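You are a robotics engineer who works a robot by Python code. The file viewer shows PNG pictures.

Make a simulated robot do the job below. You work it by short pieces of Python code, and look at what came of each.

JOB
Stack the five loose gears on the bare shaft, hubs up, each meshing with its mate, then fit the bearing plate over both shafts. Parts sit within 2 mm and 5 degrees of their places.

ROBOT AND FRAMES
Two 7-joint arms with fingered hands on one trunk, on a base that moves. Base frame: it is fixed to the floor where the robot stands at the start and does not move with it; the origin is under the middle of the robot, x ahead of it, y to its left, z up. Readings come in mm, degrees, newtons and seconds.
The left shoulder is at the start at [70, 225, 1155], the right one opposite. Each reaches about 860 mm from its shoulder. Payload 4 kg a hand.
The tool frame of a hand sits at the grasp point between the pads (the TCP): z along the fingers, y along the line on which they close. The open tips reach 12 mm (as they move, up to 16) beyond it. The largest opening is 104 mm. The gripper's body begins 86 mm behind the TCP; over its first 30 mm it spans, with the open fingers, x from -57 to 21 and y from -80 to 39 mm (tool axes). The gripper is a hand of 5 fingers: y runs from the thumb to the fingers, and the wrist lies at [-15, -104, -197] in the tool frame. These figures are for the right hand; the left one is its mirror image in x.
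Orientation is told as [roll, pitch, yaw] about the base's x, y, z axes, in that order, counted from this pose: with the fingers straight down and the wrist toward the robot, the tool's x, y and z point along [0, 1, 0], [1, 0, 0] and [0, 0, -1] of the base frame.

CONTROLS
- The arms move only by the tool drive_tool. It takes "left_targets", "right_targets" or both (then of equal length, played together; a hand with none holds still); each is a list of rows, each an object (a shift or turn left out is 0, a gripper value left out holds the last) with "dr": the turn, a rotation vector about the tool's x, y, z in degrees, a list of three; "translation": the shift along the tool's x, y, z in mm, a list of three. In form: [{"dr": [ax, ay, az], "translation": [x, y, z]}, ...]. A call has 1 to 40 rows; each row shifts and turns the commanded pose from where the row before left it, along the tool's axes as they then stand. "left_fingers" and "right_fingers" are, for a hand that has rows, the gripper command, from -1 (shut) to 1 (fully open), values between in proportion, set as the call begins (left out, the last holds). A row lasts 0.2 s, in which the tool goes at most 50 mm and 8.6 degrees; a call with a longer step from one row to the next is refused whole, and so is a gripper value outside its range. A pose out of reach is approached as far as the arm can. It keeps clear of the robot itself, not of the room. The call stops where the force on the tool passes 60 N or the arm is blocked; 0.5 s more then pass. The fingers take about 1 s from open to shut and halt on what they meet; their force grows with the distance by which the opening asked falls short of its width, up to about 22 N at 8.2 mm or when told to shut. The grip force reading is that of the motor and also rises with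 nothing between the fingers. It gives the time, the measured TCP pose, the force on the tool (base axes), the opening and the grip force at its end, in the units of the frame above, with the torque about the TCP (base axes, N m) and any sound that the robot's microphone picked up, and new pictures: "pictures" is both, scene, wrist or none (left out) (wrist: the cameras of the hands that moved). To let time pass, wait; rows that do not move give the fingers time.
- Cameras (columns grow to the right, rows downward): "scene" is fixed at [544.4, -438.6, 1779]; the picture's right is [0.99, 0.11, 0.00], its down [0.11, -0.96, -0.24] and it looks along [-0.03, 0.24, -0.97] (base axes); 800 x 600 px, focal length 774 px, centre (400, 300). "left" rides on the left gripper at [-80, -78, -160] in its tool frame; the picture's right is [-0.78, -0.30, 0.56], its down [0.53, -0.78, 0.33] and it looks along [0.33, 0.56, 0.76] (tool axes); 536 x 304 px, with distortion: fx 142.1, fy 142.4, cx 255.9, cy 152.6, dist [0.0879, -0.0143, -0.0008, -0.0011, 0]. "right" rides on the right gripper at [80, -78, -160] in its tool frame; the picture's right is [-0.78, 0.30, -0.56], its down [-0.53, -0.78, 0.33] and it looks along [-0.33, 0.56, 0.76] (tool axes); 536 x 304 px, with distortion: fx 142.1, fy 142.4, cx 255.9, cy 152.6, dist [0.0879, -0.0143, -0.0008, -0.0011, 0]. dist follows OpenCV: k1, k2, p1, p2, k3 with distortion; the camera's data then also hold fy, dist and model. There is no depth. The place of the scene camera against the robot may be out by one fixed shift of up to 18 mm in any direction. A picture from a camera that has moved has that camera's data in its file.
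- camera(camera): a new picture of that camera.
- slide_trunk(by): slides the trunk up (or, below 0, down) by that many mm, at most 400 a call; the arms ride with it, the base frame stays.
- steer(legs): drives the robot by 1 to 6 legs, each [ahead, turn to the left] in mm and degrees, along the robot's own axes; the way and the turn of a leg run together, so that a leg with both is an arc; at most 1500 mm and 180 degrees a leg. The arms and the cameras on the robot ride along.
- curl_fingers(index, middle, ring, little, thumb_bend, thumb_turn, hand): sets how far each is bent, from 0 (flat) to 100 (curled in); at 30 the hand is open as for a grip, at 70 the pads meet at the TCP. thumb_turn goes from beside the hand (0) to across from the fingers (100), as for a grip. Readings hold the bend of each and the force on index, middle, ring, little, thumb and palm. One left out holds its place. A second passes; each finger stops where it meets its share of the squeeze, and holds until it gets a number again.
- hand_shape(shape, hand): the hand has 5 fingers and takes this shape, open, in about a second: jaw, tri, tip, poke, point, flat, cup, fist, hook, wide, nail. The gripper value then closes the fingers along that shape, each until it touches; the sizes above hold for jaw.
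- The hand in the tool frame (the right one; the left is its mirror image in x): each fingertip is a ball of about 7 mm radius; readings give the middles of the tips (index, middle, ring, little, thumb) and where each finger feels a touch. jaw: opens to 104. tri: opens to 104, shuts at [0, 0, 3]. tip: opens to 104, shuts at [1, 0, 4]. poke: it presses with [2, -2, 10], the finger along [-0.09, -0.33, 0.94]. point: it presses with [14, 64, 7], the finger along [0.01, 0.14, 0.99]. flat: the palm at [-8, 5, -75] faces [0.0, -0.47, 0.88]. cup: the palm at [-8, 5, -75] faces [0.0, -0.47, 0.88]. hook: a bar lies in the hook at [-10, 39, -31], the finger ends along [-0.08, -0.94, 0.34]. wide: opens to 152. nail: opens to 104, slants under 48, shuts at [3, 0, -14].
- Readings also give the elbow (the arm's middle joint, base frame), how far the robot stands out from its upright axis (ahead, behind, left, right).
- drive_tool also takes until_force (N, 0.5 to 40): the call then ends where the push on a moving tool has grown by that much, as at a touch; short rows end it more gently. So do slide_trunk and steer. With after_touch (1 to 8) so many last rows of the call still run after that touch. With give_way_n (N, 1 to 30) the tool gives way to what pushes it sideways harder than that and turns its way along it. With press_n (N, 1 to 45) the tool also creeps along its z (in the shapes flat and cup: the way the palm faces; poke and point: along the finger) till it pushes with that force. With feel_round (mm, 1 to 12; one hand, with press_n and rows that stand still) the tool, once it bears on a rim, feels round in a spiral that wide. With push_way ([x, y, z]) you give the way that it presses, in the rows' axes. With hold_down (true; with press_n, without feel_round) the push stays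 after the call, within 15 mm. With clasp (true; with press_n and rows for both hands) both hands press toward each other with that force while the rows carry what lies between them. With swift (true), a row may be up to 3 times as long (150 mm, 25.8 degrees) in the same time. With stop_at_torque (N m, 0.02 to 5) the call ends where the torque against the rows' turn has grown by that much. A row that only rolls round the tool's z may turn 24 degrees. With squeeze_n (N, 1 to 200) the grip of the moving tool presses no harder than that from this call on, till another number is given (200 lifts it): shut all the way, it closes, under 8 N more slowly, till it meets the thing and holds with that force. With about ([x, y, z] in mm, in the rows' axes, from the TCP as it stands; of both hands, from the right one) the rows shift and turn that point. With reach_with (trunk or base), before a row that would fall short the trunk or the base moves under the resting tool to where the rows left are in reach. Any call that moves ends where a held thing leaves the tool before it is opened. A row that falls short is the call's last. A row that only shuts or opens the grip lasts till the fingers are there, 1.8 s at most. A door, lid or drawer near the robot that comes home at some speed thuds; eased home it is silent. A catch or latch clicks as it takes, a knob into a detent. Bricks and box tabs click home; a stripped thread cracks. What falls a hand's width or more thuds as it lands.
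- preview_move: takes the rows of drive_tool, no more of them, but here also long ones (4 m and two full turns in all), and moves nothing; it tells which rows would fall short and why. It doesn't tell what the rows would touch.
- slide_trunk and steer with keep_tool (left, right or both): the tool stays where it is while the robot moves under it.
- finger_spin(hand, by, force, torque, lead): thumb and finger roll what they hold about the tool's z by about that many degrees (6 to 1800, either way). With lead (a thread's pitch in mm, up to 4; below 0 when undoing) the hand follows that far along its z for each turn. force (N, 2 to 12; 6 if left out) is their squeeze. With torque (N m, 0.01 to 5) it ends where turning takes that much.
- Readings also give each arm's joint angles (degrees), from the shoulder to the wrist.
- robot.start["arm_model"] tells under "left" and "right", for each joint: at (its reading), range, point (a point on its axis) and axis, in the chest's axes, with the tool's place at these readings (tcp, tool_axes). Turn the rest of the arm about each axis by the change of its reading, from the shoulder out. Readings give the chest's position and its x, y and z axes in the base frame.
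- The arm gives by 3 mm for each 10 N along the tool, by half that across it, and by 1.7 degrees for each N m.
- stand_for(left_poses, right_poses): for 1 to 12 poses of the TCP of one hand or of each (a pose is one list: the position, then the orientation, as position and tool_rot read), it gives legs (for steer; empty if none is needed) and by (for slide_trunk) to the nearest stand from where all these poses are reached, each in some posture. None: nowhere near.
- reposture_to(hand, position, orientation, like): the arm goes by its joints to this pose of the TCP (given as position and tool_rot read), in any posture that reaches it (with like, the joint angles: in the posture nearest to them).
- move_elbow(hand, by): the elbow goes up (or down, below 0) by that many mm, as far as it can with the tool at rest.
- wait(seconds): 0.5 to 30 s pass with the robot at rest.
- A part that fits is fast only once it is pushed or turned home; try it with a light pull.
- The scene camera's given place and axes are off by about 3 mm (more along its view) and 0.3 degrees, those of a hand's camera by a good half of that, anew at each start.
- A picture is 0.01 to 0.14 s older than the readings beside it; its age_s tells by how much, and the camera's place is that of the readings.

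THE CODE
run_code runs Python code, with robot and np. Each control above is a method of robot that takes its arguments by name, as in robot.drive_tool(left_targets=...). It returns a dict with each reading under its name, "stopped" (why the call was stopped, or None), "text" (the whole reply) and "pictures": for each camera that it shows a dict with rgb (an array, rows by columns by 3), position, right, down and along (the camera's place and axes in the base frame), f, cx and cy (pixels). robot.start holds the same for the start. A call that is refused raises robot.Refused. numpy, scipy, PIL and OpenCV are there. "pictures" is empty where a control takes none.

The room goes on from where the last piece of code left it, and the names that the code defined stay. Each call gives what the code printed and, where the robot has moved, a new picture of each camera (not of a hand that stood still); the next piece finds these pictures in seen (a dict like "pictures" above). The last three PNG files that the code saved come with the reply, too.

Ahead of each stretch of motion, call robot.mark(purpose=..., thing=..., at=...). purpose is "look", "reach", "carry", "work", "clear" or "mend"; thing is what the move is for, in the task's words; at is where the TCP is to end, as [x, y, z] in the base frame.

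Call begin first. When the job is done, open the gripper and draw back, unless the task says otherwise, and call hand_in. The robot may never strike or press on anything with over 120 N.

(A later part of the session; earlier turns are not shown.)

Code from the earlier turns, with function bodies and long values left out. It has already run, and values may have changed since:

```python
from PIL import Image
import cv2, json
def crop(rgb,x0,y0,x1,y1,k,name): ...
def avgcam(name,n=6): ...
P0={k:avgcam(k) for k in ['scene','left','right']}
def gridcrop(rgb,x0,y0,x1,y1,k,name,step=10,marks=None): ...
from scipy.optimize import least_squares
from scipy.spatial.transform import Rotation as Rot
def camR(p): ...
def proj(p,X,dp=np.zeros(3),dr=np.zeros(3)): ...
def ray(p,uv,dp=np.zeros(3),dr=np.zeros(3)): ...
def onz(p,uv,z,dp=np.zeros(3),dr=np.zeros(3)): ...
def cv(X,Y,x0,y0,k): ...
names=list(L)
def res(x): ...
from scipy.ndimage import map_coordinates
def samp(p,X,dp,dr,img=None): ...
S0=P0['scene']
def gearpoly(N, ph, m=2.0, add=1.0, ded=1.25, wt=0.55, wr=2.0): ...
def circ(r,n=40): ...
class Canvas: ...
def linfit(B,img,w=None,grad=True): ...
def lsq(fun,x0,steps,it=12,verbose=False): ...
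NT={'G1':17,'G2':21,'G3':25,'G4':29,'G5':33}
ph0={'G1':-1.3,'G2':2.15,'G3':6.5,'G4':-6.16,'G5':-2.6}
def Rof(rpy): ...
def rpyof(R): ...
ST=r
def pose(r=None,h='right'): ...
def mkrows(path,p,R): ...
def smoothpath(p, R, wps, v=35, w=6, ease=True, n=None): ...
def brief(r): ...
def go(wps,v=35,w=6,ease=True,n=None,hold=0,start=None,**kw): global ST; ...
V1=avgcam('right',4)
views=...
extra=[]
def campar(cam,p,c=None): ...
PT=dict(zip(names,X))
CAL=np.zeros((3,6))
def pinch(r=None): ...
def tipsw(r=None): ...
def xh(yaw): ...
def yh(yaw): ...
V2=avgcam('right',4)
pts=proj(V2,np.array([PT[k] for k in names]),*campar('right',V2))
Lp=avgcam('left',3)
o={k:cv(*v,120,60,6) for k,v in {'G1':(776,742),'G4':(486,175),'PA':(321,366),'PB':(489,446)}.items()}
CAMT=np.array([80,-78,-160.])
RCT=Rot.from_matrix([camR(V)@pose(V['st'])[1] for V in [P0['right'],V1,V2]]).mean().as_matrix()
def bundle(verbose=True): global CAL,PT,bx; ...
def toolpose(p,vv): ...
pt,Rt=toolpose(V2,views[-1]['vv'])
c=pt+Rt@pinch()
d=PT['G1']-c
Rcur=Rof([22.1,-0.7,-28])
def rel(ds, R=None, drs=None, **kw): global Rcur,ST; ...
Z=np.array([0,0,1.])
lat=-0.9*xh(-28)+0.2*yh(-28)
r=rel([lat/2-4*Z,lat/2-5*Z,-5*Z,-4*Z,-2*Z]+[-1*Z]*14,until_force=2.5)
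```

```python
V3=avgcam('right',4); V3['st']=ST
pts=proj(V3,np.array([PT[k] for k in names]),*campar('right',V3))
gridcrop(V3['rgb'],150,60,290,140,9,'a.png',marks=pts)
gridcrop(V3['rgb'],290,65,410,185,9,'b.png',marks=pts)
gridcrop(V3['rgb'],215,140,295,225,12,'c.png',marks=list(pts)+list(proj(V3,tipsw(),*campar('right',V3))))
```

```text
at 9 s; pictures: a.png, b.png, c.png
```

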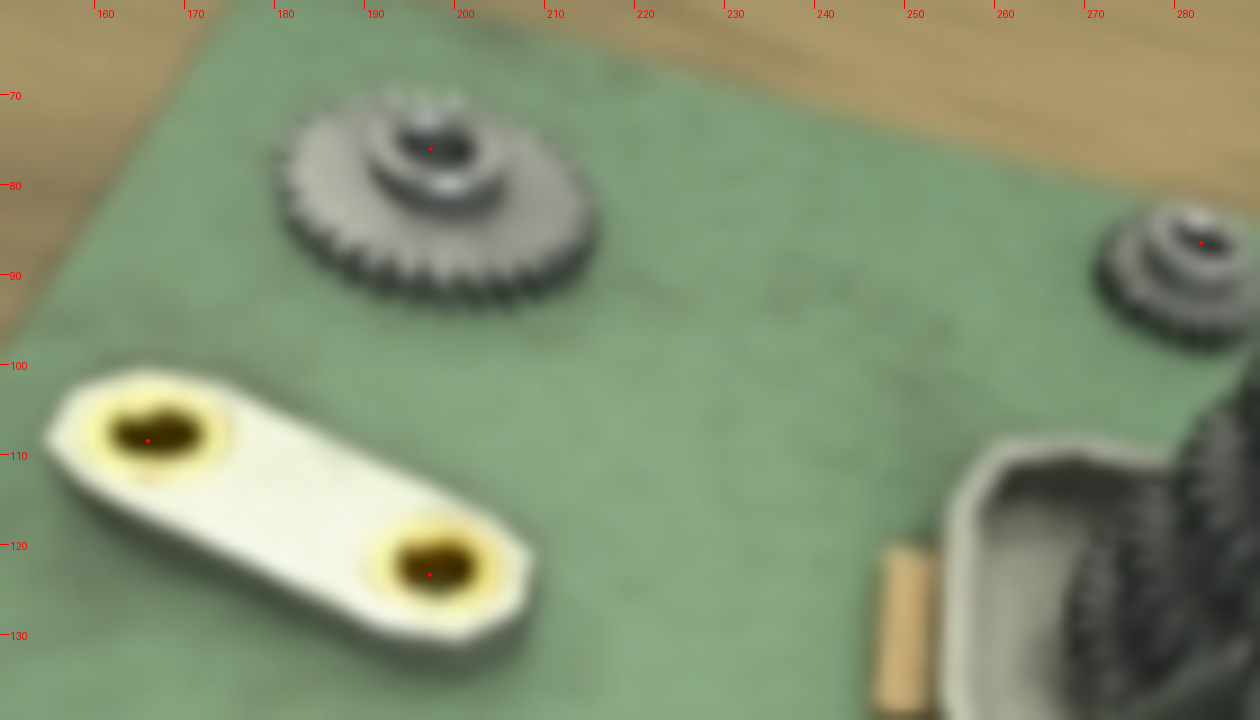

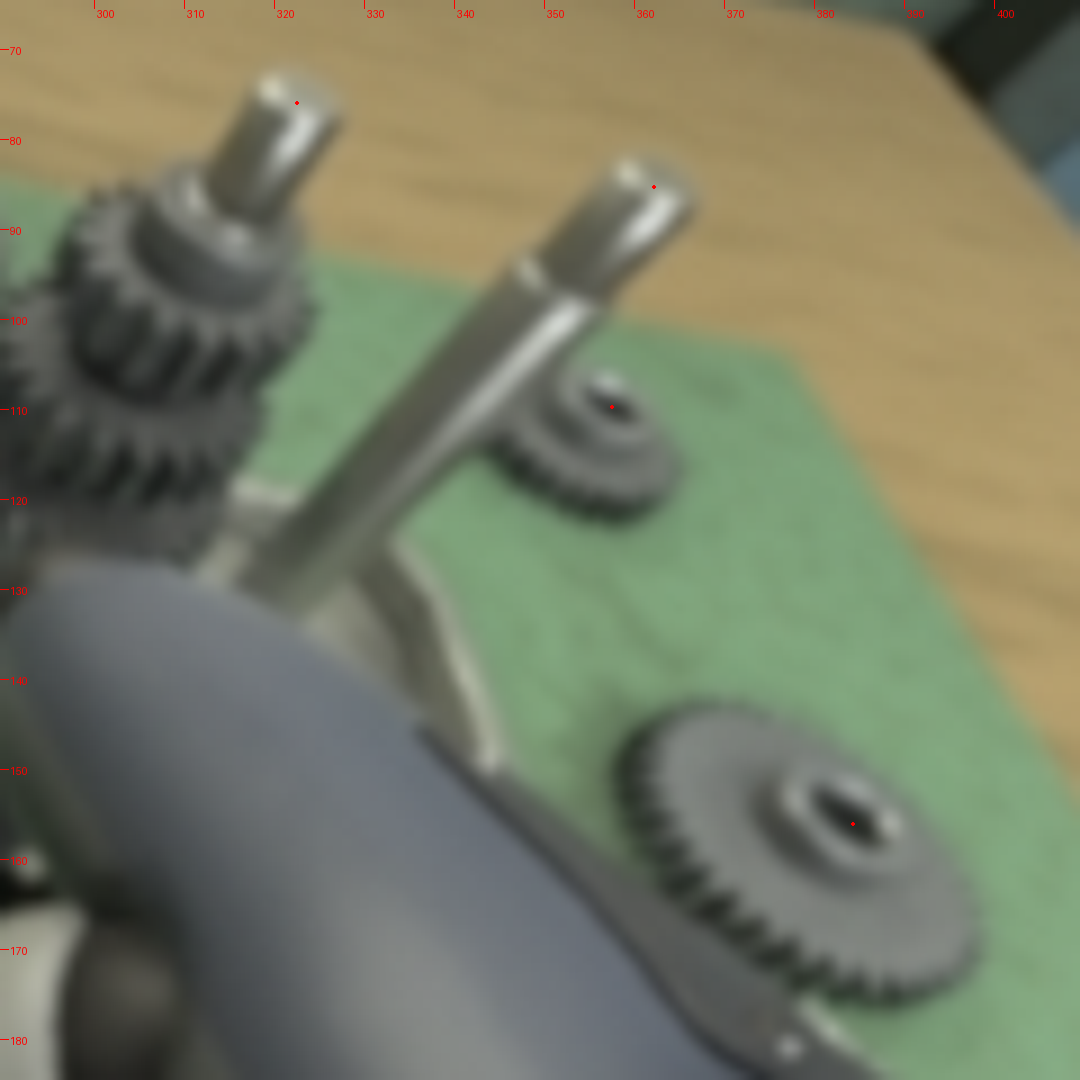

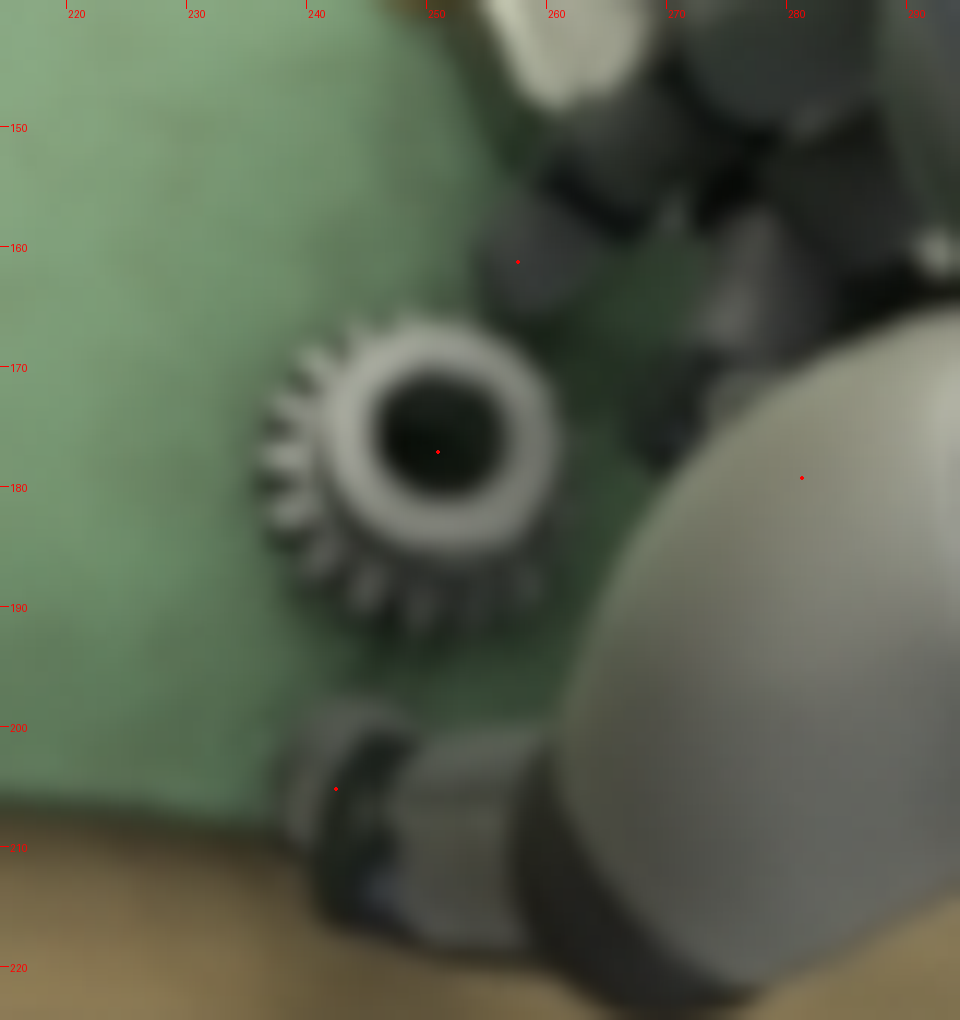

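```python
o={k:cv(*v,150,60,9) for k,v in {'G2':(1203,239),'G4':(436,145),'PA':(156,433),'PB':(437,567)}.items()}
o.update({k:cv(*v,290,65,9) for k,v in {'G3':(612,404),'G5':(846,815),'SM':(300,96),'SB':(654,182)}.items()})
o['G1']=cv(441,437,215,140,12)
views.append(dict(cam='right',p=V3,s=0.25,o=o))
extra.append(lambda Xp:[(Xp['G1'][2]-850.7)/1.5])
bundle()
def toolcam(rgb=None):
    p=dict(V3); p['position']=CAMT.copy(); p['right'],p['down'],p['along']=RCT
    if rgb is not None: p['rgb']=rgb
    return p
TC=toolcam()
pt,Rt=toolpose(V3,views[-1]['vv']); print(pt,rpyof(Rt))
c=pt+Rt@pinch(); d=PT['G1']-c; print('gear from pinch: x',d@xh(-28),'y',d@yh(-28),'z',d[2])
gridcrop(V3['rgb'],215,140,295,225,12,'c.png',marks=list(proj(TC,np.array(ST['right_fingertips']),*campar('right',TC))))
```

```text
G1 [ 539.2  -162.95  851.53] +- [1.42 1.34 1.22]
G2 [ 739.18 -268.59  851.56] +- [1.52 1.35 1.24]
G3 [ 676.06 -431.41  851.66] +- [1.49 1.51 1.25]
G4 [740.46 -98.06 851.53] +- [1.61 1.38 1.24]
G5 [ 558.29 -410.65  851.47] +- [1.42 1.48 1.23]
PA [660.73 -55.53 846.1 ] +- [1.58 1.4  1.31]
PB [633.99 -97.32 846.08] +- [1.52 1.36 1.31]
SM [ 613.04 -237.89  948.14] +- [1.37 1.28 1.1 ]
SB [ 602.07 -286.25  948.03] +- [1.36 1.29 1.1 ]
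[[ 7.43  1.78 14.88 -0.13  0.03 -0.25]
 [ 2.09  0.58  1.89  0.24 -0.07 -0.06]
 [ 0.2  -0.09 -1.17  0.07 -0.05  0.01]] cost 22.773296032742707 d 49.5905157875013 ang 77.22089288744661
right [ 0.47 -0.74  0.47 -0.01 -0.05 -0.08] {'G1': [0.1, 0.1], 'G2': [-0.0, -0.0], 'G4': [0.1, 0.0], 'PA': [0.0, -0.1], 'PB': [0.0, -0.1], 'SM': [-0.1, 0.0]}
right [-0.02  0.73  0.2   0.04  0.09  0.02] {'G1': [-0.2, -0.1], 'G4': [0.1, 0.1], 'PA': [-0.1, 0.0], 'PB': [-0.1, -0.1], 'G2': [-0.0, 0.0], 'G3': [-0.3, 0.2], 'G5': [0.1, -0.3], 'SM': [0.2, 0.1], 'SB': [0.2, -0.1]}
right [-1.15  0.84  0.52  0.11 -0.05  0.02] {'G2': [-0.1, -0.1], 'G4': [0.0, -0.1], 'PA': [0.0, 0.1], 'PB': [-0.1, 0.0], 'G3': [-0.2, -0.2], 'G5': [0.2, 0.2], 'SM': [-0.1, 0.1], 'SB': [-0.1, -0.1], 'G1': [0.1, 0.0]}
[ 538.41 -166.43  843.3 ] [ 22.19  -0.97 -28.07]
gear from pinch: x 1.6897784938206524 y 0.30420333673635347 z 11.748208205261562
at 9 s; pictures: c.png
```

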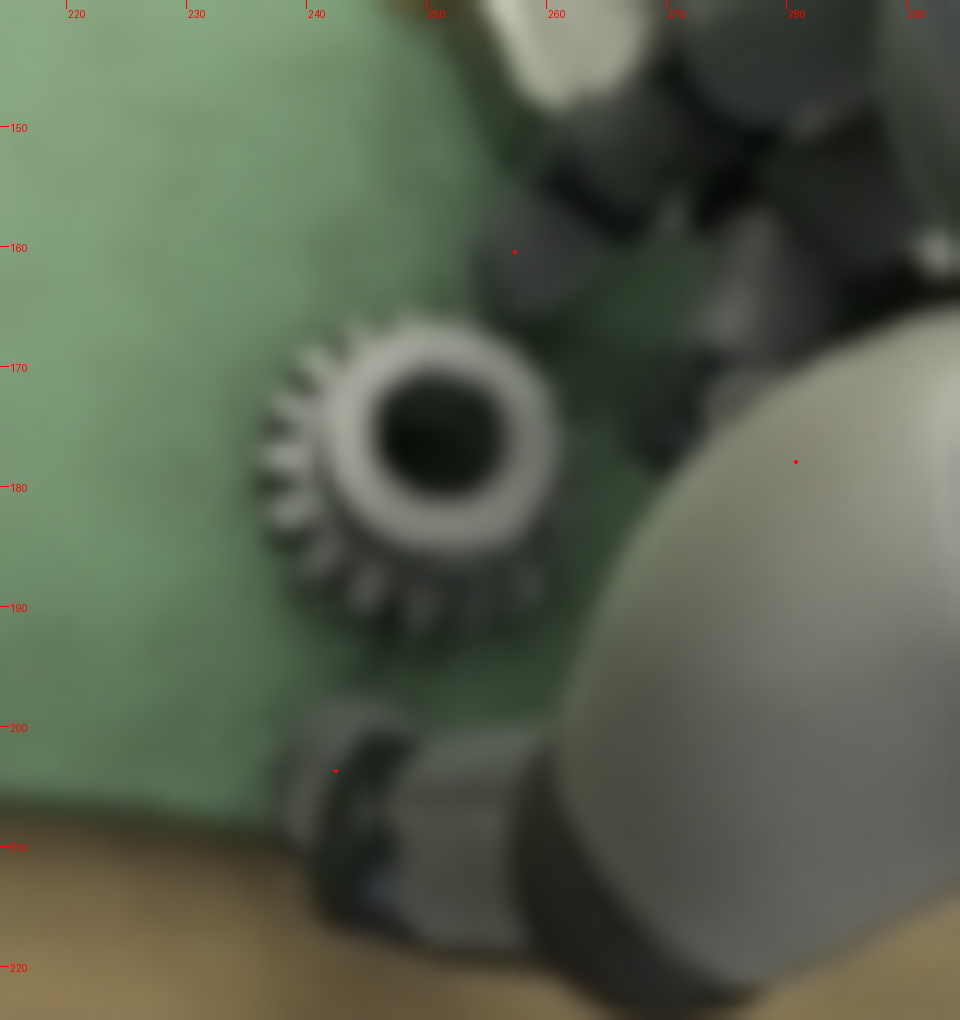

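```python
Rcur=Rof([22.15,-0.95,-28.05])
r=rel([0.8*Z,0*Z,0*Z,0*Z,0*Z],right_fingers=-1,squeeze_n=16)
V4=avgcam('right',4); V4['st']=ST
gridcrop(V4['rgb'],215,140,295,225,12,'c.png',marks=list(proj(TC,np.array(ST['right_fingertips']),*campar('right',TC))))
```

```text
t 11.2 stop: None pos [536.1, -163.0, 844.2] rot [22.2, -0.9, -27.9] F [-2.5, 1.9, 1.5] T [0.02, 0.01, -0.01] w 32.1 g 16.2
  tips [1.9, 14.1, 1.9] [-0.7, -30.4, 2.5] ff [12.4, 0.0, 0.1, 0.0, 14.1, 0.1] J [35.7, 43.7, -50.8, 119.1, 19.3, -80.3, 92.1]
  > left_mean force: [0.16, -0.04, 0.06]
  > right_mean force: [-1.56, 0.29, 1.62]
  > right_touch: [[0.0, 11.4, 3.7], -, -, -, [-4.2, -27.7, 4.6]]
  > right joints allow a turn about the tool's z of: [90.0, -60.0]
at 11 s; pictures: scene, right, c.png
```

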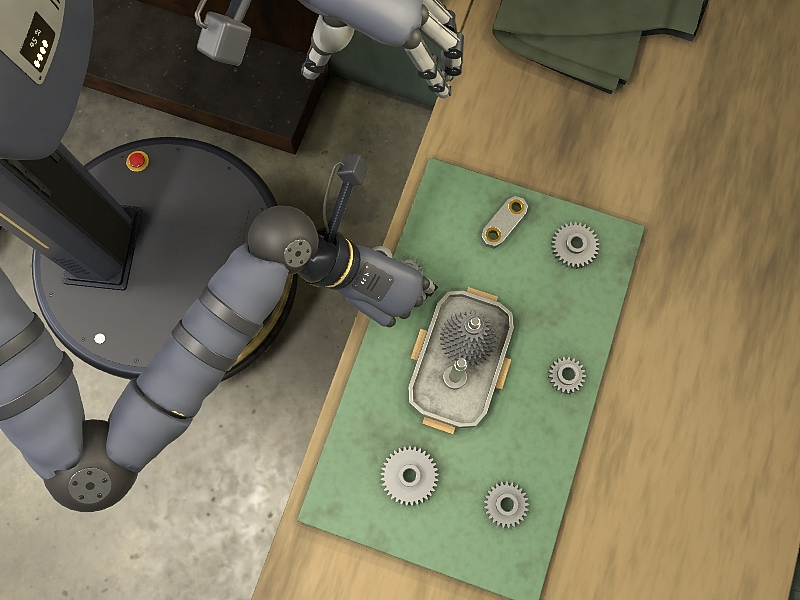

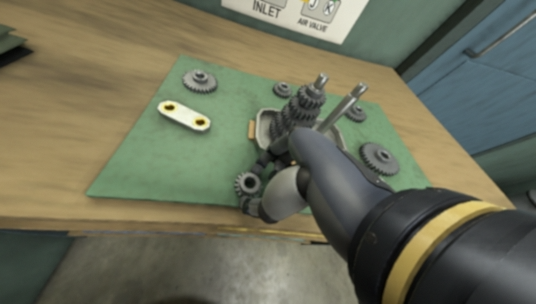

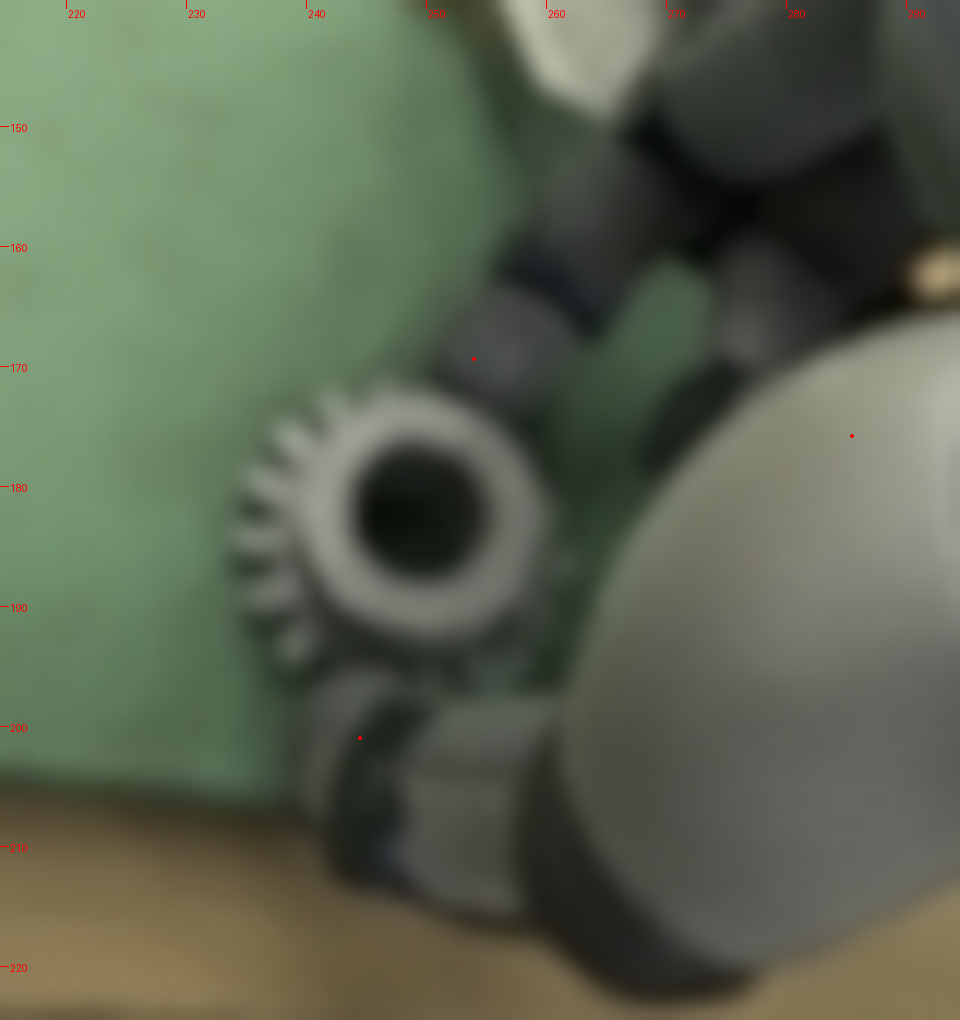

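```python
RG=Rof([22.15,-0.95,0])      # tool in the level hand frame (x along the pinch, y along the tooth direction, z up)
LC=dict(TC); LC['position']=RG@CAMT; LC['right'],LC['down'],LC['along']=RCT@RG.T     # the hand camera in that frame
def inhand(uv,z): return onz(LC,uv,z,*campar('right',LC))
print('before closing',inhand(cv(441,437,215,140,12),8.2))
g=inhand(cv(421,510,215,140,12),7.4); print('held',g)
def Rz(a): return Rot.from_euler('z',a,degrees=True).as_matrix()
yawS=-12.8
tgt=np.r_[(PT['SB']-Rz(yawS)@g)[:2],972]; print(tgt)
robot.mark(purpose="carry",thing="smallest gear (17 teeth)",at=[float(tgt[0]),float(tgt[1]),855])
p0=np.array([538.0,-165.6,844.2]); Rn=Rz(yawS)@RG
r=go([(p0+[0,0,22],Rcur),(p0+[10,-22,105],Rz(-23)@RG),(tgt+[-22,35,6],Rz(-16)@RG),(tgt,Rn)],v=26,start=(p0,Rcur),hold=2)
Rcur=Rn
V5=avgcam('right',4); V5['st']=ST
pts=proj(V5,np.array([PT[k] for k in names]),*campar('right',V5)); print(dict(zip(names,pts.round(1).tolist())))
gridcrop(V5['rgb'],190,130,300,225,11,'c.png',marks=list(pts))
gridcrop(V5['rgb'],90,90,370,240,5,'b.png',marks=list(pts))
```

```text
before closing [-0.96  3.6   8.2 ]
held [-9.25  2.95  7.4 ]
[ 610.44 -291.17  972.  ]
t 14.2 stop: None pos [611.0, -292.1, 971.4] rot [22.2, -1.2, -12.9] F [-1.0, 0.5, -1.3] T [0.0, -0.03, 0.03] w 26.1 g 16.0
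  tips [0.2, 14.4, 2.8] [1.1, -25.2, 3.1] ff [14.1, 0.0, 0.1, 0.0, 15.2, 0.0] J [49.0, 55.6, -35.7, 101.8, 57.5, -70.2, 51.8]
  > left_mean force: [-0.04, -0.01, 0.31]
  > right_mean force: [0.19, -0.2, -1.12]
  > right_touch: [[-0.1, 13.9, 10.7], -, -, -, [-0.4, -20.5, 2.6]]
  > right joints allow a turn about the tool's z of: [160.0, -140.0]
{'G1': [149.7, 239.5], 'G2': [238.4, 147.4], 'G3': [301.1, 181.8], 'G4': [163.2, 131.9], 'G5': [297.9, 239.3], 'PA': [119.6, 160.0], 'PB': [137.7, 176.5], 'SM': [212.6, 177.3], 'SB': [245.2, 189.9]}
at 14 s; pictures: scene, right, c.png, b.png
```

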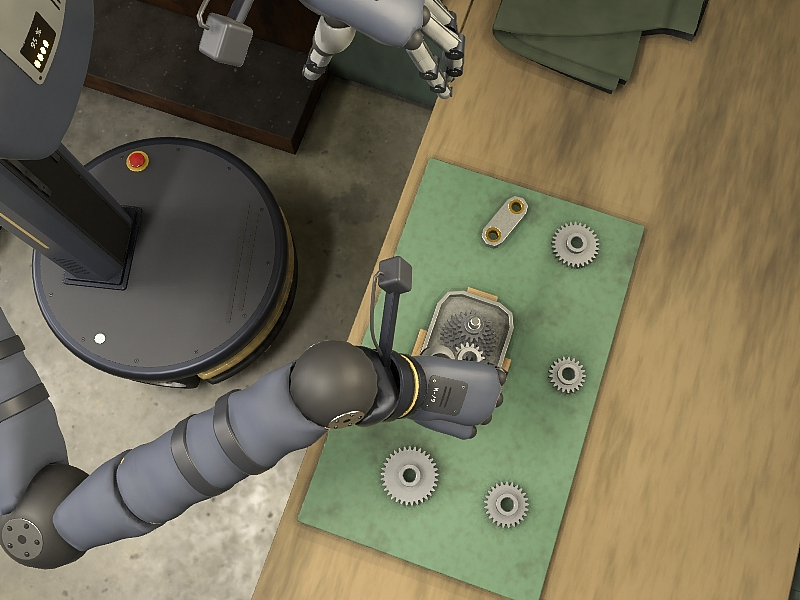

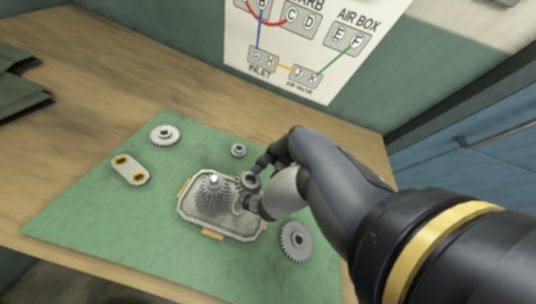

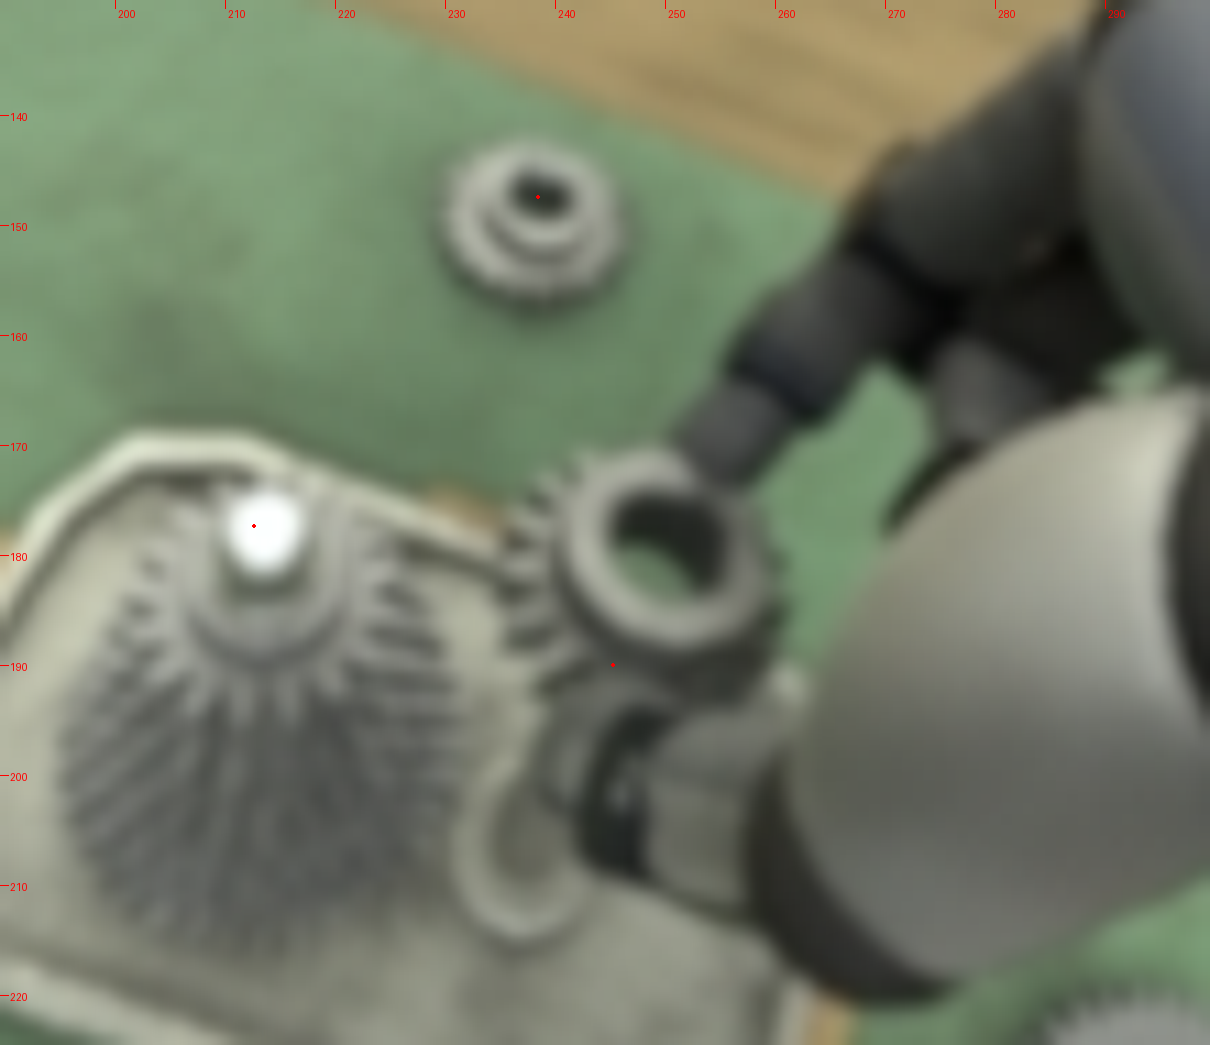

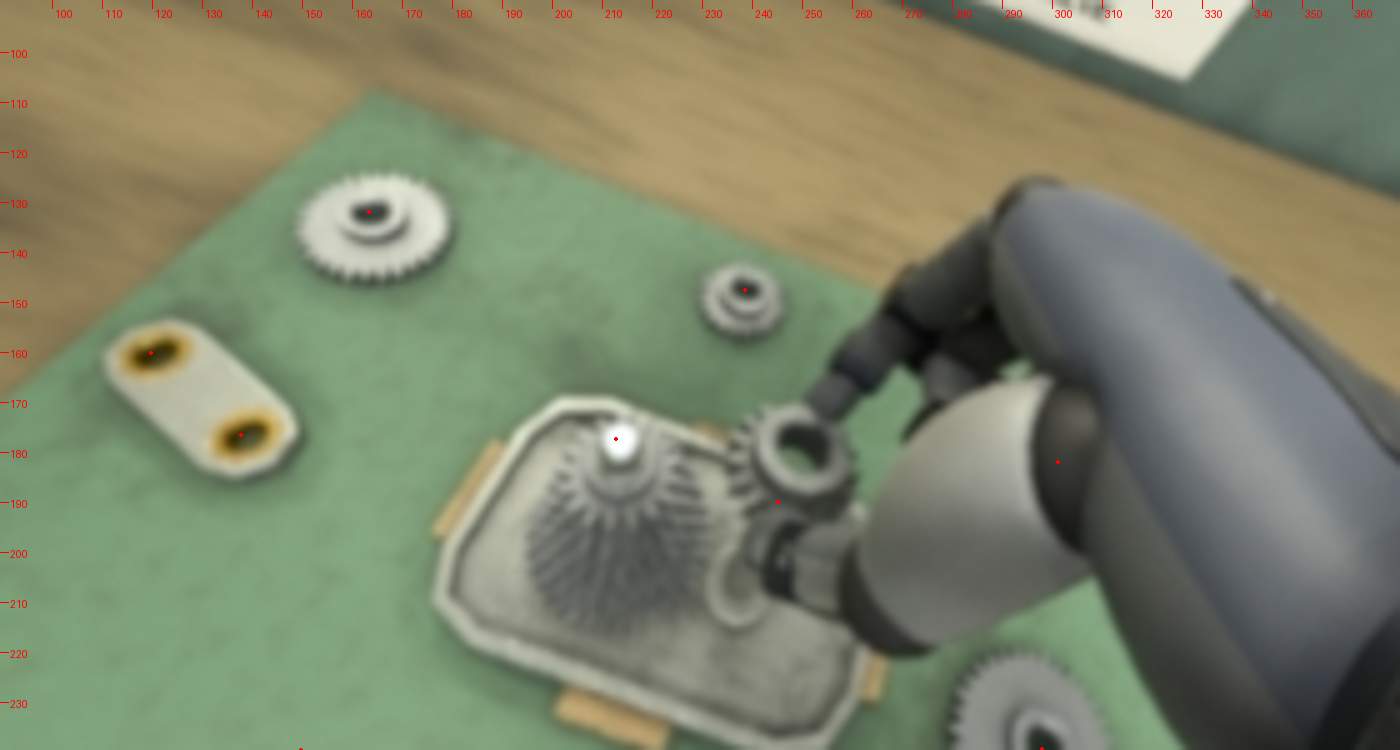

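```python
outs=[]
def vcal(v):
    dp,dr=campar(v['cam'],v['p']); return dp+v['vv'][:3],dr+v['vv'][3:]
for n,box in [('G4',(174,64,222,100)),('G5',(354,136,404,182))]:
    v=views[-1]; dp,dr=vcal(v); img=V3['rgb'][box[1]:box[3],box[0]:box[2]]
    w=np.ones(img.shape[:2])
    if n=='G5':
        yy,xx=np.mgrid[box[1]:box[3],box[0]:box[2]]; w=((yy-163)<(xx-360)*0.85).astype(float)
    def rend(x):
        C=Canvas(V3,box,dp,dr); c=(x[0],x[1],PT[n][2])
        C.prism(gearpoly(NT[n],x[2],x[3],1,1.25,.8,2.1),c,-x[4]-x[5],-x[4],1,2)
        C.prism(circ(x[6]),c,-x[4],0,3,4); C.prism(circ(x[7]),c,0,0,5,None)
        return linfit(C.basis(6,0.95),img,w)
    x,e=lsq(lambda x:rend(x)[0],[*PT[n][:2],ph0[n],1.98,7,10,13,8],[.3,.3,.6,.02,.5,.5,.3,.3])
    print(n,x,e); outs.append(cv2.resize(np.vstack([img,rend(x)[1].clip(0,255).astype(np.uint8)]),(600,1000),interpolation=cv2.INTER_CUBIC))
Image.fromarray(np.hstack(outs)).save('a.png')
# scale along the mate shaft in the side view
v=views[-1]; dp,dr=vcal(v)
dirc=(V3['position']-PT['SM'])*[1,1,0]; dirc/=np.linalg.norm(dirc)
from PIL import ImageDraw
for N,r_ in [(17,19),(21,23),(25,27),(13,13)]:
    zs=np.arange(870,945,.5); a0=np.arctan2(dirc[1],dirc[0]); a=a0+np.radians(np.arange(-25,25,1.))
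    prof=[samp(V3,np.c_[PT['SM'][0]+(r_-1.5*(N>13))*np.cos(a),PT['SM'][1]+(r_-1.5*(N>13))*np.sin(a),0*a+z],dp,dr).mean() for z in zs]
    print(N,[(z,int(q)) for z,q in zip(zs[::2],prof[::2]) if z>885 and z<938])
S5=avgcam('scene',4); gridcrop(S5['rgb'],430,300,520,400,10,'b.png')
```

```text
G4 [741.36 -98.11  -6.54   1.99   8.82   8.51  13.42   7.82] 5.609302905987717
G5 [ 558.44 -410.45   -2.22    1.99    7.08   10.25   13.18    6.49] 6.353083407167003
17 [(np.float64(886.0), 66), (np.float64(887.0), 66), (np.float64(888.0), 65), (np.float64(889.0), 63), (np.float64(890.0), 60), (np.float64(891.0), 56), (np.float64(892.0), 52), (np.float64(893.0), 49), (np.float64(894.0), 47), (np.float64(895.0), 45), (np.float64(896.0), 43), (np.float64(897.0), 41), (np.float64(898.0), 41), (np.float64(899.0), 42), (np.float64(900.0), 45), (np.float64(901.0), 47), (np.float64(902.0), 48), (np.float64(903.0), 50), (np.float64(904.0), 53), (np.float64(905.0), 57), (np.float64(906.0), 63), (np.float64(907.0), 67), (np.float64(908.0), 71), (np.float64(909.0), 72), (np.float64(910.0), 72), (np.float64(911.0), 70), (np.float64(912.0), 66), (np.float64(913.0), 57), (np.float64(914.0), 46), (np.float64(915.0), 38), (np.float64(916.0), 38), (np.float64(917.0), 42), (np.float64(918.0), 46), (np.float64(919.0), 48), (np.float64(920.0), 49), (np.float64(921.0), 49), (np.float64(922.0), 50), (np.float64(923.0), 51), (np.float64(924.0), 56), (np.float64(925.0), 66), (np.float64(926.0), 80), (np.float64(927.0), 92), (np.float64(928.0), 98), (np.float64(929.0), 93), (np.float64(930.0), 79), (np.float64(931.0), 66), (np.float64(932.0), 62), (np.float64(933.0), 65), (np.float64(934.0), 69), (np.float64(935.0), 74), (np.float64(936.0), 88), (np.float64(937.0), 109)]
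21 [(np.float64(886.0), 68), (np.float64(887.0), 68), (np.float64(888.0), 69), (np.float64(889.0), 68), (np.float64(890.0), 67), (np.float64(891.0), 66), (np.float64(892.0), 63), (np.float64(893.0), 60), (np.float64(894.0), 57), (np.float64(895.0), 54), (np.float64(896.0), 50), (np.float64(897.0), 48), (np.float64(898.0), 46), (np.float64(899.0), 44), (np.float64(900.0), 42), (np.float64(901.0), 41), (np.float64(902.0), 42), (np.float64(903.0), 44), (np.float64(904.0), 46), (np.float64(905.0), 47), (np.float64(906.0), 49), (np.float64(907.0), 52), (np.float64(908.0), 57), (np.float64(909.0), 64), (np.float64(910.0), 69), (np.float64(911.0), 73), (np.float64(912.0), 74), (np.float64(913.0), 74), (np.float64(914.0), 72), (np.float64(915.0), 66), (np.float64(916.0), 57), (np.float64(917.0), 47), (np.float64(918.0), 42), (np.float64(919.0), 43), (np.float64(920.0), 46), (np.float64(921.0), 48), (np.float64(922.0), 49), (np.float64(923.0), 50), (np.float64(924.0), 50), (np.float64(925.0), 51), (np.float64(926.0), 54), (np.float64(927.0), 62), (np.float64(928.0), 75), (np.float64(929.0), 88), (np.float64(930.0), 98), (np.float64(931.0), 98), (np.float64(932.0), 87), (np.float64(933.0), 74), (np.float64(934.0), 67), (np.float64(935.0), 67), (np.float64(936.0), 70), (np.float64(937.0), 75)]
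25 [(np.float64(886.0), 65), (np.float64(887.0), 68), (np.float64(888.0), 69), (np.float64(889.0), 70), (np.float64(890.0), 70), (np.float64(891.0), 70), (np.float64(892.0), 70), (np.float64(893.0), 69), (np.float64(894.0), 67), (np.float64(895.0), 65), (np.float64(896.0), 62), (np.float64(897.0), 59), (np.float64(898.0), 55), (np.float64(899.0), 52), (np.float64(900.0), 50), (np.float64(901.0), 47), (np.float64(902.0), 46), (np.float64(903.0), 44), (np.float64(904.0), 43), (np.float64(905.0), 44), (np.float64(906.0), 45), (np.float64(907.0), 46), (np.float64(908.0), 47), (np.float64(909.0), 49), (np.float64(910.0), 53), (np.float64(911.0), 59), (np.float64(912.0), 65), (np.float64(913.0), 70), (np.float64(914.0), 73), (np.float64(915.0), 75), (np.float64(916.0), 75), (np.float64(917.0), 73), (np.float64(918.0), 67), (np.float64(919.0), 58), (np.float64(920.0), 50), (np.float64(921.0), 47), (np.float64(922.0), 48), (np.float64(923.0), 49), (np.float64(924.0), 49), (np.float64(925.0), 49), (np.float64(926.0), 49), (np.float64(927.0), 50), (np.float64(928.0), 52), (np.float64(929.0), 58), (np.float64(930.0), 69), (np.float64(931.0), 83), (np.float64(932.0), 95), (np.float64(933.0), 100), (np.float64(934.0), 94), (np.float64(935.0), 82), (np.float64(936.0), 75), (np.float64(937.0), 74)]
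13 [(np.float64(886.0), 61), (np.float64(887.0), 58), (np.float64(888.0), 54), (np.float64(889.0), 50), (np.float64(890.0), 47), (np.float64(891.0), 45), (np.float64(892.0), 43), (np.float64(893.0), 42), (np.float64(894.0), 41), (np.float64(895.0), 42), (np.float64(896.0), 44), (np.float64(897.0), 46), (np.float64(898.0), 48), (np.float64(899.0), 50), (np.float64(900.0), 52), (np.float64(901.0), 56), (np.float64(902.0), 62), (np.float64(903.0), 67), (np.float64(904.0), 70), (np.float64(905.0), 72), (np.float64(906.0), 72), (np.float64(907.0), 71), (np.float64(908.0), 68), (np.float64(909.0), 63), (np.float64(910.0), 55), (np.float64(911.0), 44), (np.float64(912.0), 36), (np.float64(913.0), 36), (np.float64(914.0), 41), (np.float64(915.0), 46), (np.float64(916.0), 49), (np.float64(917.0), 50), (np.float64(918.0), 50), (np.float64(919.0), 50), (np.float64(920.0), 51), (np.float64(921.0), 54), (np.float64(922.0), 62), (np.float64(923.0), 73), (np.float64(924.0), 86), (np.float64(925.0), 95), (np.float64(926.0), 95), (np.float64(927.0), 83), (np.float64(928.0), 68), (np.float64(929.0), 61), (np.float64(930.0), 62), (np.float64(931.0), 67), (np.float64(932.0), 70), (np.float64(933.0), 78), (np.float64(934.0), 96), (np.float64(935.0), 116), (np.float64(936.0), 125), (np.float64(937.0), 130)]
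at 14 s; pictures: a.png, b.png
```

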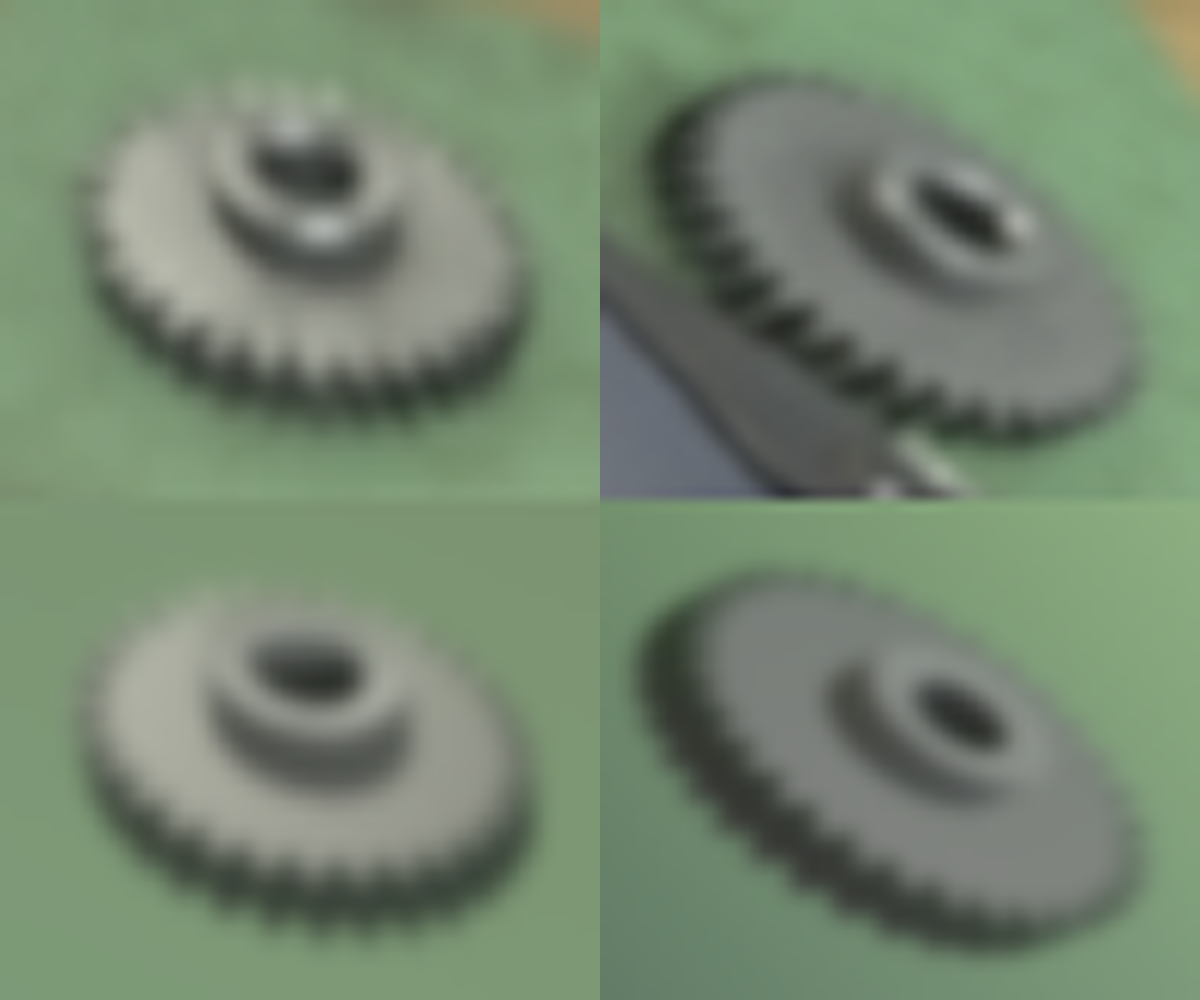

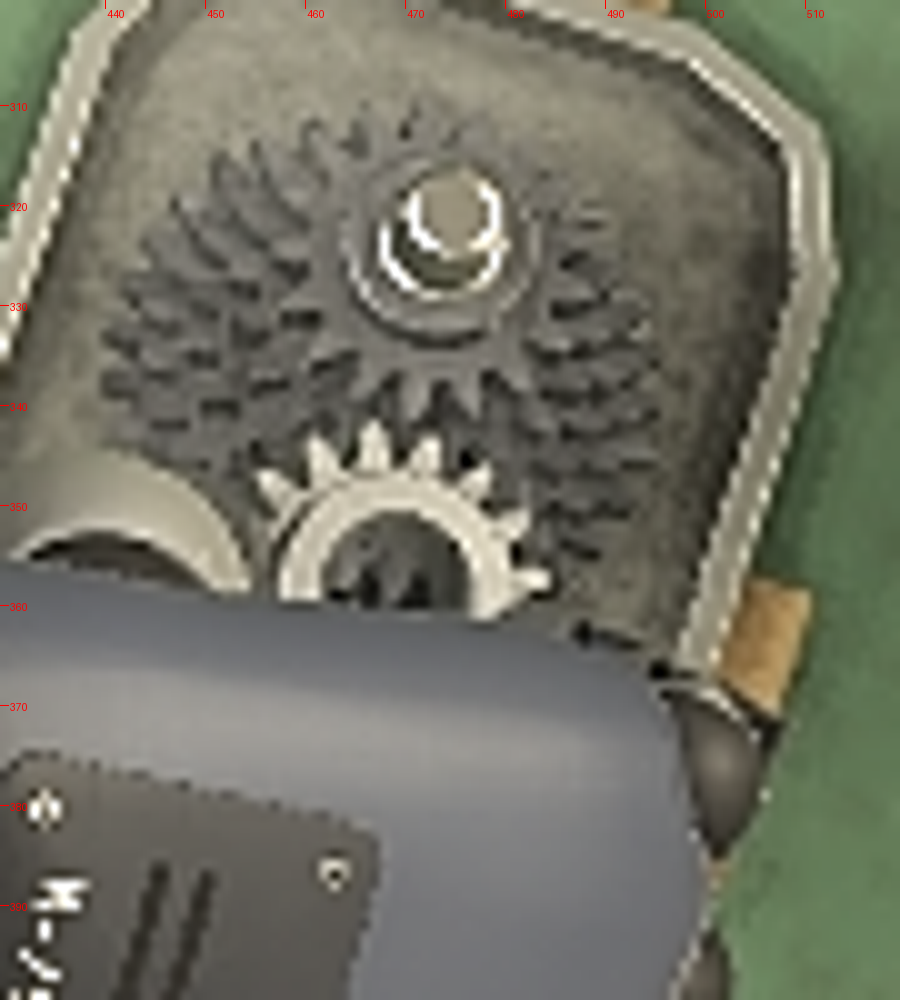

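```python
def blob(p,uv,rad=4,dark=True,ch=None):
    # centroid of a dark (or bright) spot near uv
    g=p['rgb'].astype(float); g=g.mean(-1) if ch is None else g[...,ch]
    uv=np.array(uv,float)
    for it in range(4):
        yy,xx=np.mgrid[-rad:rad+.01:.25,-rad:rad+.01:.25]; m=xx**2+yy**2<=rad**2
        v=map_coordinates(g,[uv[1]+yy,uv[0]+xx],order=3,prefilter=True); v=-v if dark else v
        hi=v[m].max(); lo=np.percentile(v[m],25); w=np.clip(v-(hi+lo)/2,0,None)**0.5*m
        uv=uv+np.array([(w*xx).sum(),(w*yy).sum()])/w.sum()
    return uv
pr=dict(zip(names,proj(V5,np.array([PT[k] for k in names]),*campar('right',V5))))
o={'G2':blob(V5,pr['G2'],3.5),'G4':blob(V5,pr['G4'],4),'G5':blob(V5,pr['G5'],5),'PA':blob(V5,pr['PA'],6,ch=0),'PB':blob(V5,pr['PB'],6,ch=0),'SM':blob(V5,pr['SM'],5,False)}
print({k:(o[k]-pr[k]).round(2) for k in o})
views.append(dict(cam='right',p=V5,s=0.25,o=o)); bundle()
v5=views[-1]; c5=vcal(v5); cs=campar('scene',S0)
tipsS=np.array([cv(*a,430,300,10) for a in [(264,472),(316,435),(372,421),(431,437),(488,467),(528,512),(551,580)]])
hubS=np.array([cv(*a,430,300,10) for a in [(279,580),(300,525),(345,490),(395,482),(450,495),(495,535),(511,590)]])
borS=np.array([cv(*a,430,300,10) for a in [(324,585),(345,530),(397,510),(450,532),(470,585)]])
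hubH=np.array([cv(*a,190,130,11) for a in [(563,545),(580,480),(640,448),(600,603),(665,640),(730,620),(765,555)]])
borH=np.array([cv(*a,190,130,11) for a in [(607,540),(625,502),(660,490),(715,508),(735,560),(715,597),(678,606),(630,585)]])
botH=np.array([cv(*a,190,130,11) for a in [(620,545),(645,541),(675,556),(692,590)]])
def gR(x): return Rot.from_rotvec([x[3],x[4],0],degrees=True).as_matrix()@Rz(x[5])
def ring(x,r_,z,n=360): return np.c_[circ(r_,n),np.full(n,z)]@gR(x).T+x[:3]
def dist_to(curve,pts):
    c=curve.mean(0); out=[]
    for q in pts:
        d=np.linalg.norm(curve-q,axis=1); i=d.argmin(); t=curve[(i+1)%len(curve)]-curve[i-1]; n_=np.array([t[1],-t[0]])/np.linalg.norm(t); out.append((q-curve[i])@n_)
    return np.array(out)
def resg(x):
    a=np.radians(np.array([3,2,1,0,-1,-2,-3])*360/17); T=np.c_[19*np.cos(a),19*np.sin(a),0*a-7.3]@gR(x).T+x[:3]
    return np.r_[(proj(S5,T,*cs)-tipsS).ravel()/0.4,dist_to(proj(S5,ring(x,x[6],0),*cs),hubS)/.3,dist_to(proj(S5,ring(x,x[7],0),*cs),borS)/.3,
      dist_to(proj(V5,ring(x,x[6],0),*c5),hubH)/.4,dist_to(proj(V5,ring(x,x[7],0),*c5),borH)/.4,dist_to(proj(V5,ring(x,7.9,-17),*c5),botH)/.4]
sg=least_squares(resg,[604,-286,978,0,15,75,13,8]); xg=sg.x; print(xg,sg.cost,np.sqrt(np.diag(np.linalg.inv(sg.jac.T@sg.jac))))
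print('axis',gR(xg)[:,2])
def gearmarks(x,N): 
    P=gearpoly(N,0,2,1,1.25,.6,2); return np.vstack([np.c_[P,np.full(len(P),-7.3)]@gR(x).T+x[:3],ring(x,13,0,30),ring(x,8,0,24),ring(x,8,-17,12)])
gridcrop(V5['rgb'],225,160,275,210,18,'a.png',marks=proj(V5,gearmarks(xg,17),*c5))
gridcrop(S5['rgb'],445,330,495,380,18,'b.png',marks=proj(S5,gearmarks(xg,17),*cs))
pt,Rt=toolpose(V5,v5['vv']); print(pt,rpyof(Rt))
print('tips in gear frame',(pt+np.array(ST['right_fingertips'])@Rt.T-xg[:3])@gR(xg))
```

```text
{'G2': array([0.32, 0.06]), 'G4': array([0.49, 0.36]), 'G5': array([0.45, 0.03]), 'PA': array([1.01, 0.49]), 'PB': array([0.87, 0.36]), 'SM': array([1.  , 0.18])}
G1 [ 539.87 -162.97  851.23] +- [1.34 1.28 1.18]
G2 [ 739.9  -268.97  851.27] +- [1.4  1.28 1.21]
G3 [ 676.49 -431.85  851.36] +- [1.42 1.44 1.21]
G4 [741.4  -98.26 851.23] +- [1.44 1.3  1.2 ]
G5 [ 558.64 -410.92  851.17] +- [1.38 1.43 1.2 ]
PA [661.67 -55.59 845.73] +- [1.43 1.31 1.26]
PB [634.85 -97.38 845.72] +- [1.39 1.28 1.27]
SM [ 613.74 -238.16  947.88] +- [1.28 1.23 1.08]
SB [ 602.67 -286.54  947.78] +- [1.29 1.25 1.08]
[[ 8.04  0.89 15.27 -0.17  0.02 -0.32]
 [ 2.    0.37  1.93  0.2  -0.07 -0.09]
 [-0.17 -0.54 -0.83  0.08 -0.07 -0.05]] cost 25.927641919754045 d 49.62599286192396 ang 77.11066420781954
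right [-0.01  0.6   0.22  0.04  0.08  0.02] {'G1': [-0.2, -0.1], 'G4': [0.1, 0.1], 'PA': [-0.0, 0.0], 'PB': [-0.1, -0.1], 'G2': [-0.0, 0.0], 'G3': [-0.3, 0.2], 'G5': [0.1, -0.3], 'SM': [0.2, 0.1], 'SB': [0.2, -0.1]}
right [-1.14  0.71  0.5   0.11 -0.06  0.02] {'G2': [-0.1, -0.1], 'G4': [0.0, -0.1], 'PA': [0.0, 0.1], 'PB': [-0.1, 0.0], 'G3': [-0.2, -0.2], 'G5': [0.2, 0.2], 'SM': [-0.1, 0.1], 'SB': [-0.1, -0.1], 'G1': [0.1, -0.0]}
right [-0.15  0.39  0.75  0.01 -0.   -0.11] {'G2': [0.0, 0.1], 'G4': [0.1, 0.0], 'G5': [0.0, -0.1], 'PA': [-0.1, -0.1], 'PB': [0.0, -0.0], 'SM': [-0.2, 0.0]}
[ 609.02 -286.79  975.6     2.19    5.54   77.61   12.27    8.13] 24.193672203220327 [0.13 0.15 0.45 1.08 0.9  0.57 0.13 0.13]
axis [ 0.1  -0.04  0.99]
[ 611.29 -291.26  970.58] [ 22.21  -1.22 -12.78]
tips in gear frame [[ -2.84 -18.28  -5.33]
 [-31.95   4.99  46.6 ]
 [-50.45   8.15  46.09]
 [-63.11   9.41  45.94]
 [ -1.67  21.01 -10.19]]
at 14 s; pictures: a.png, b.png
```

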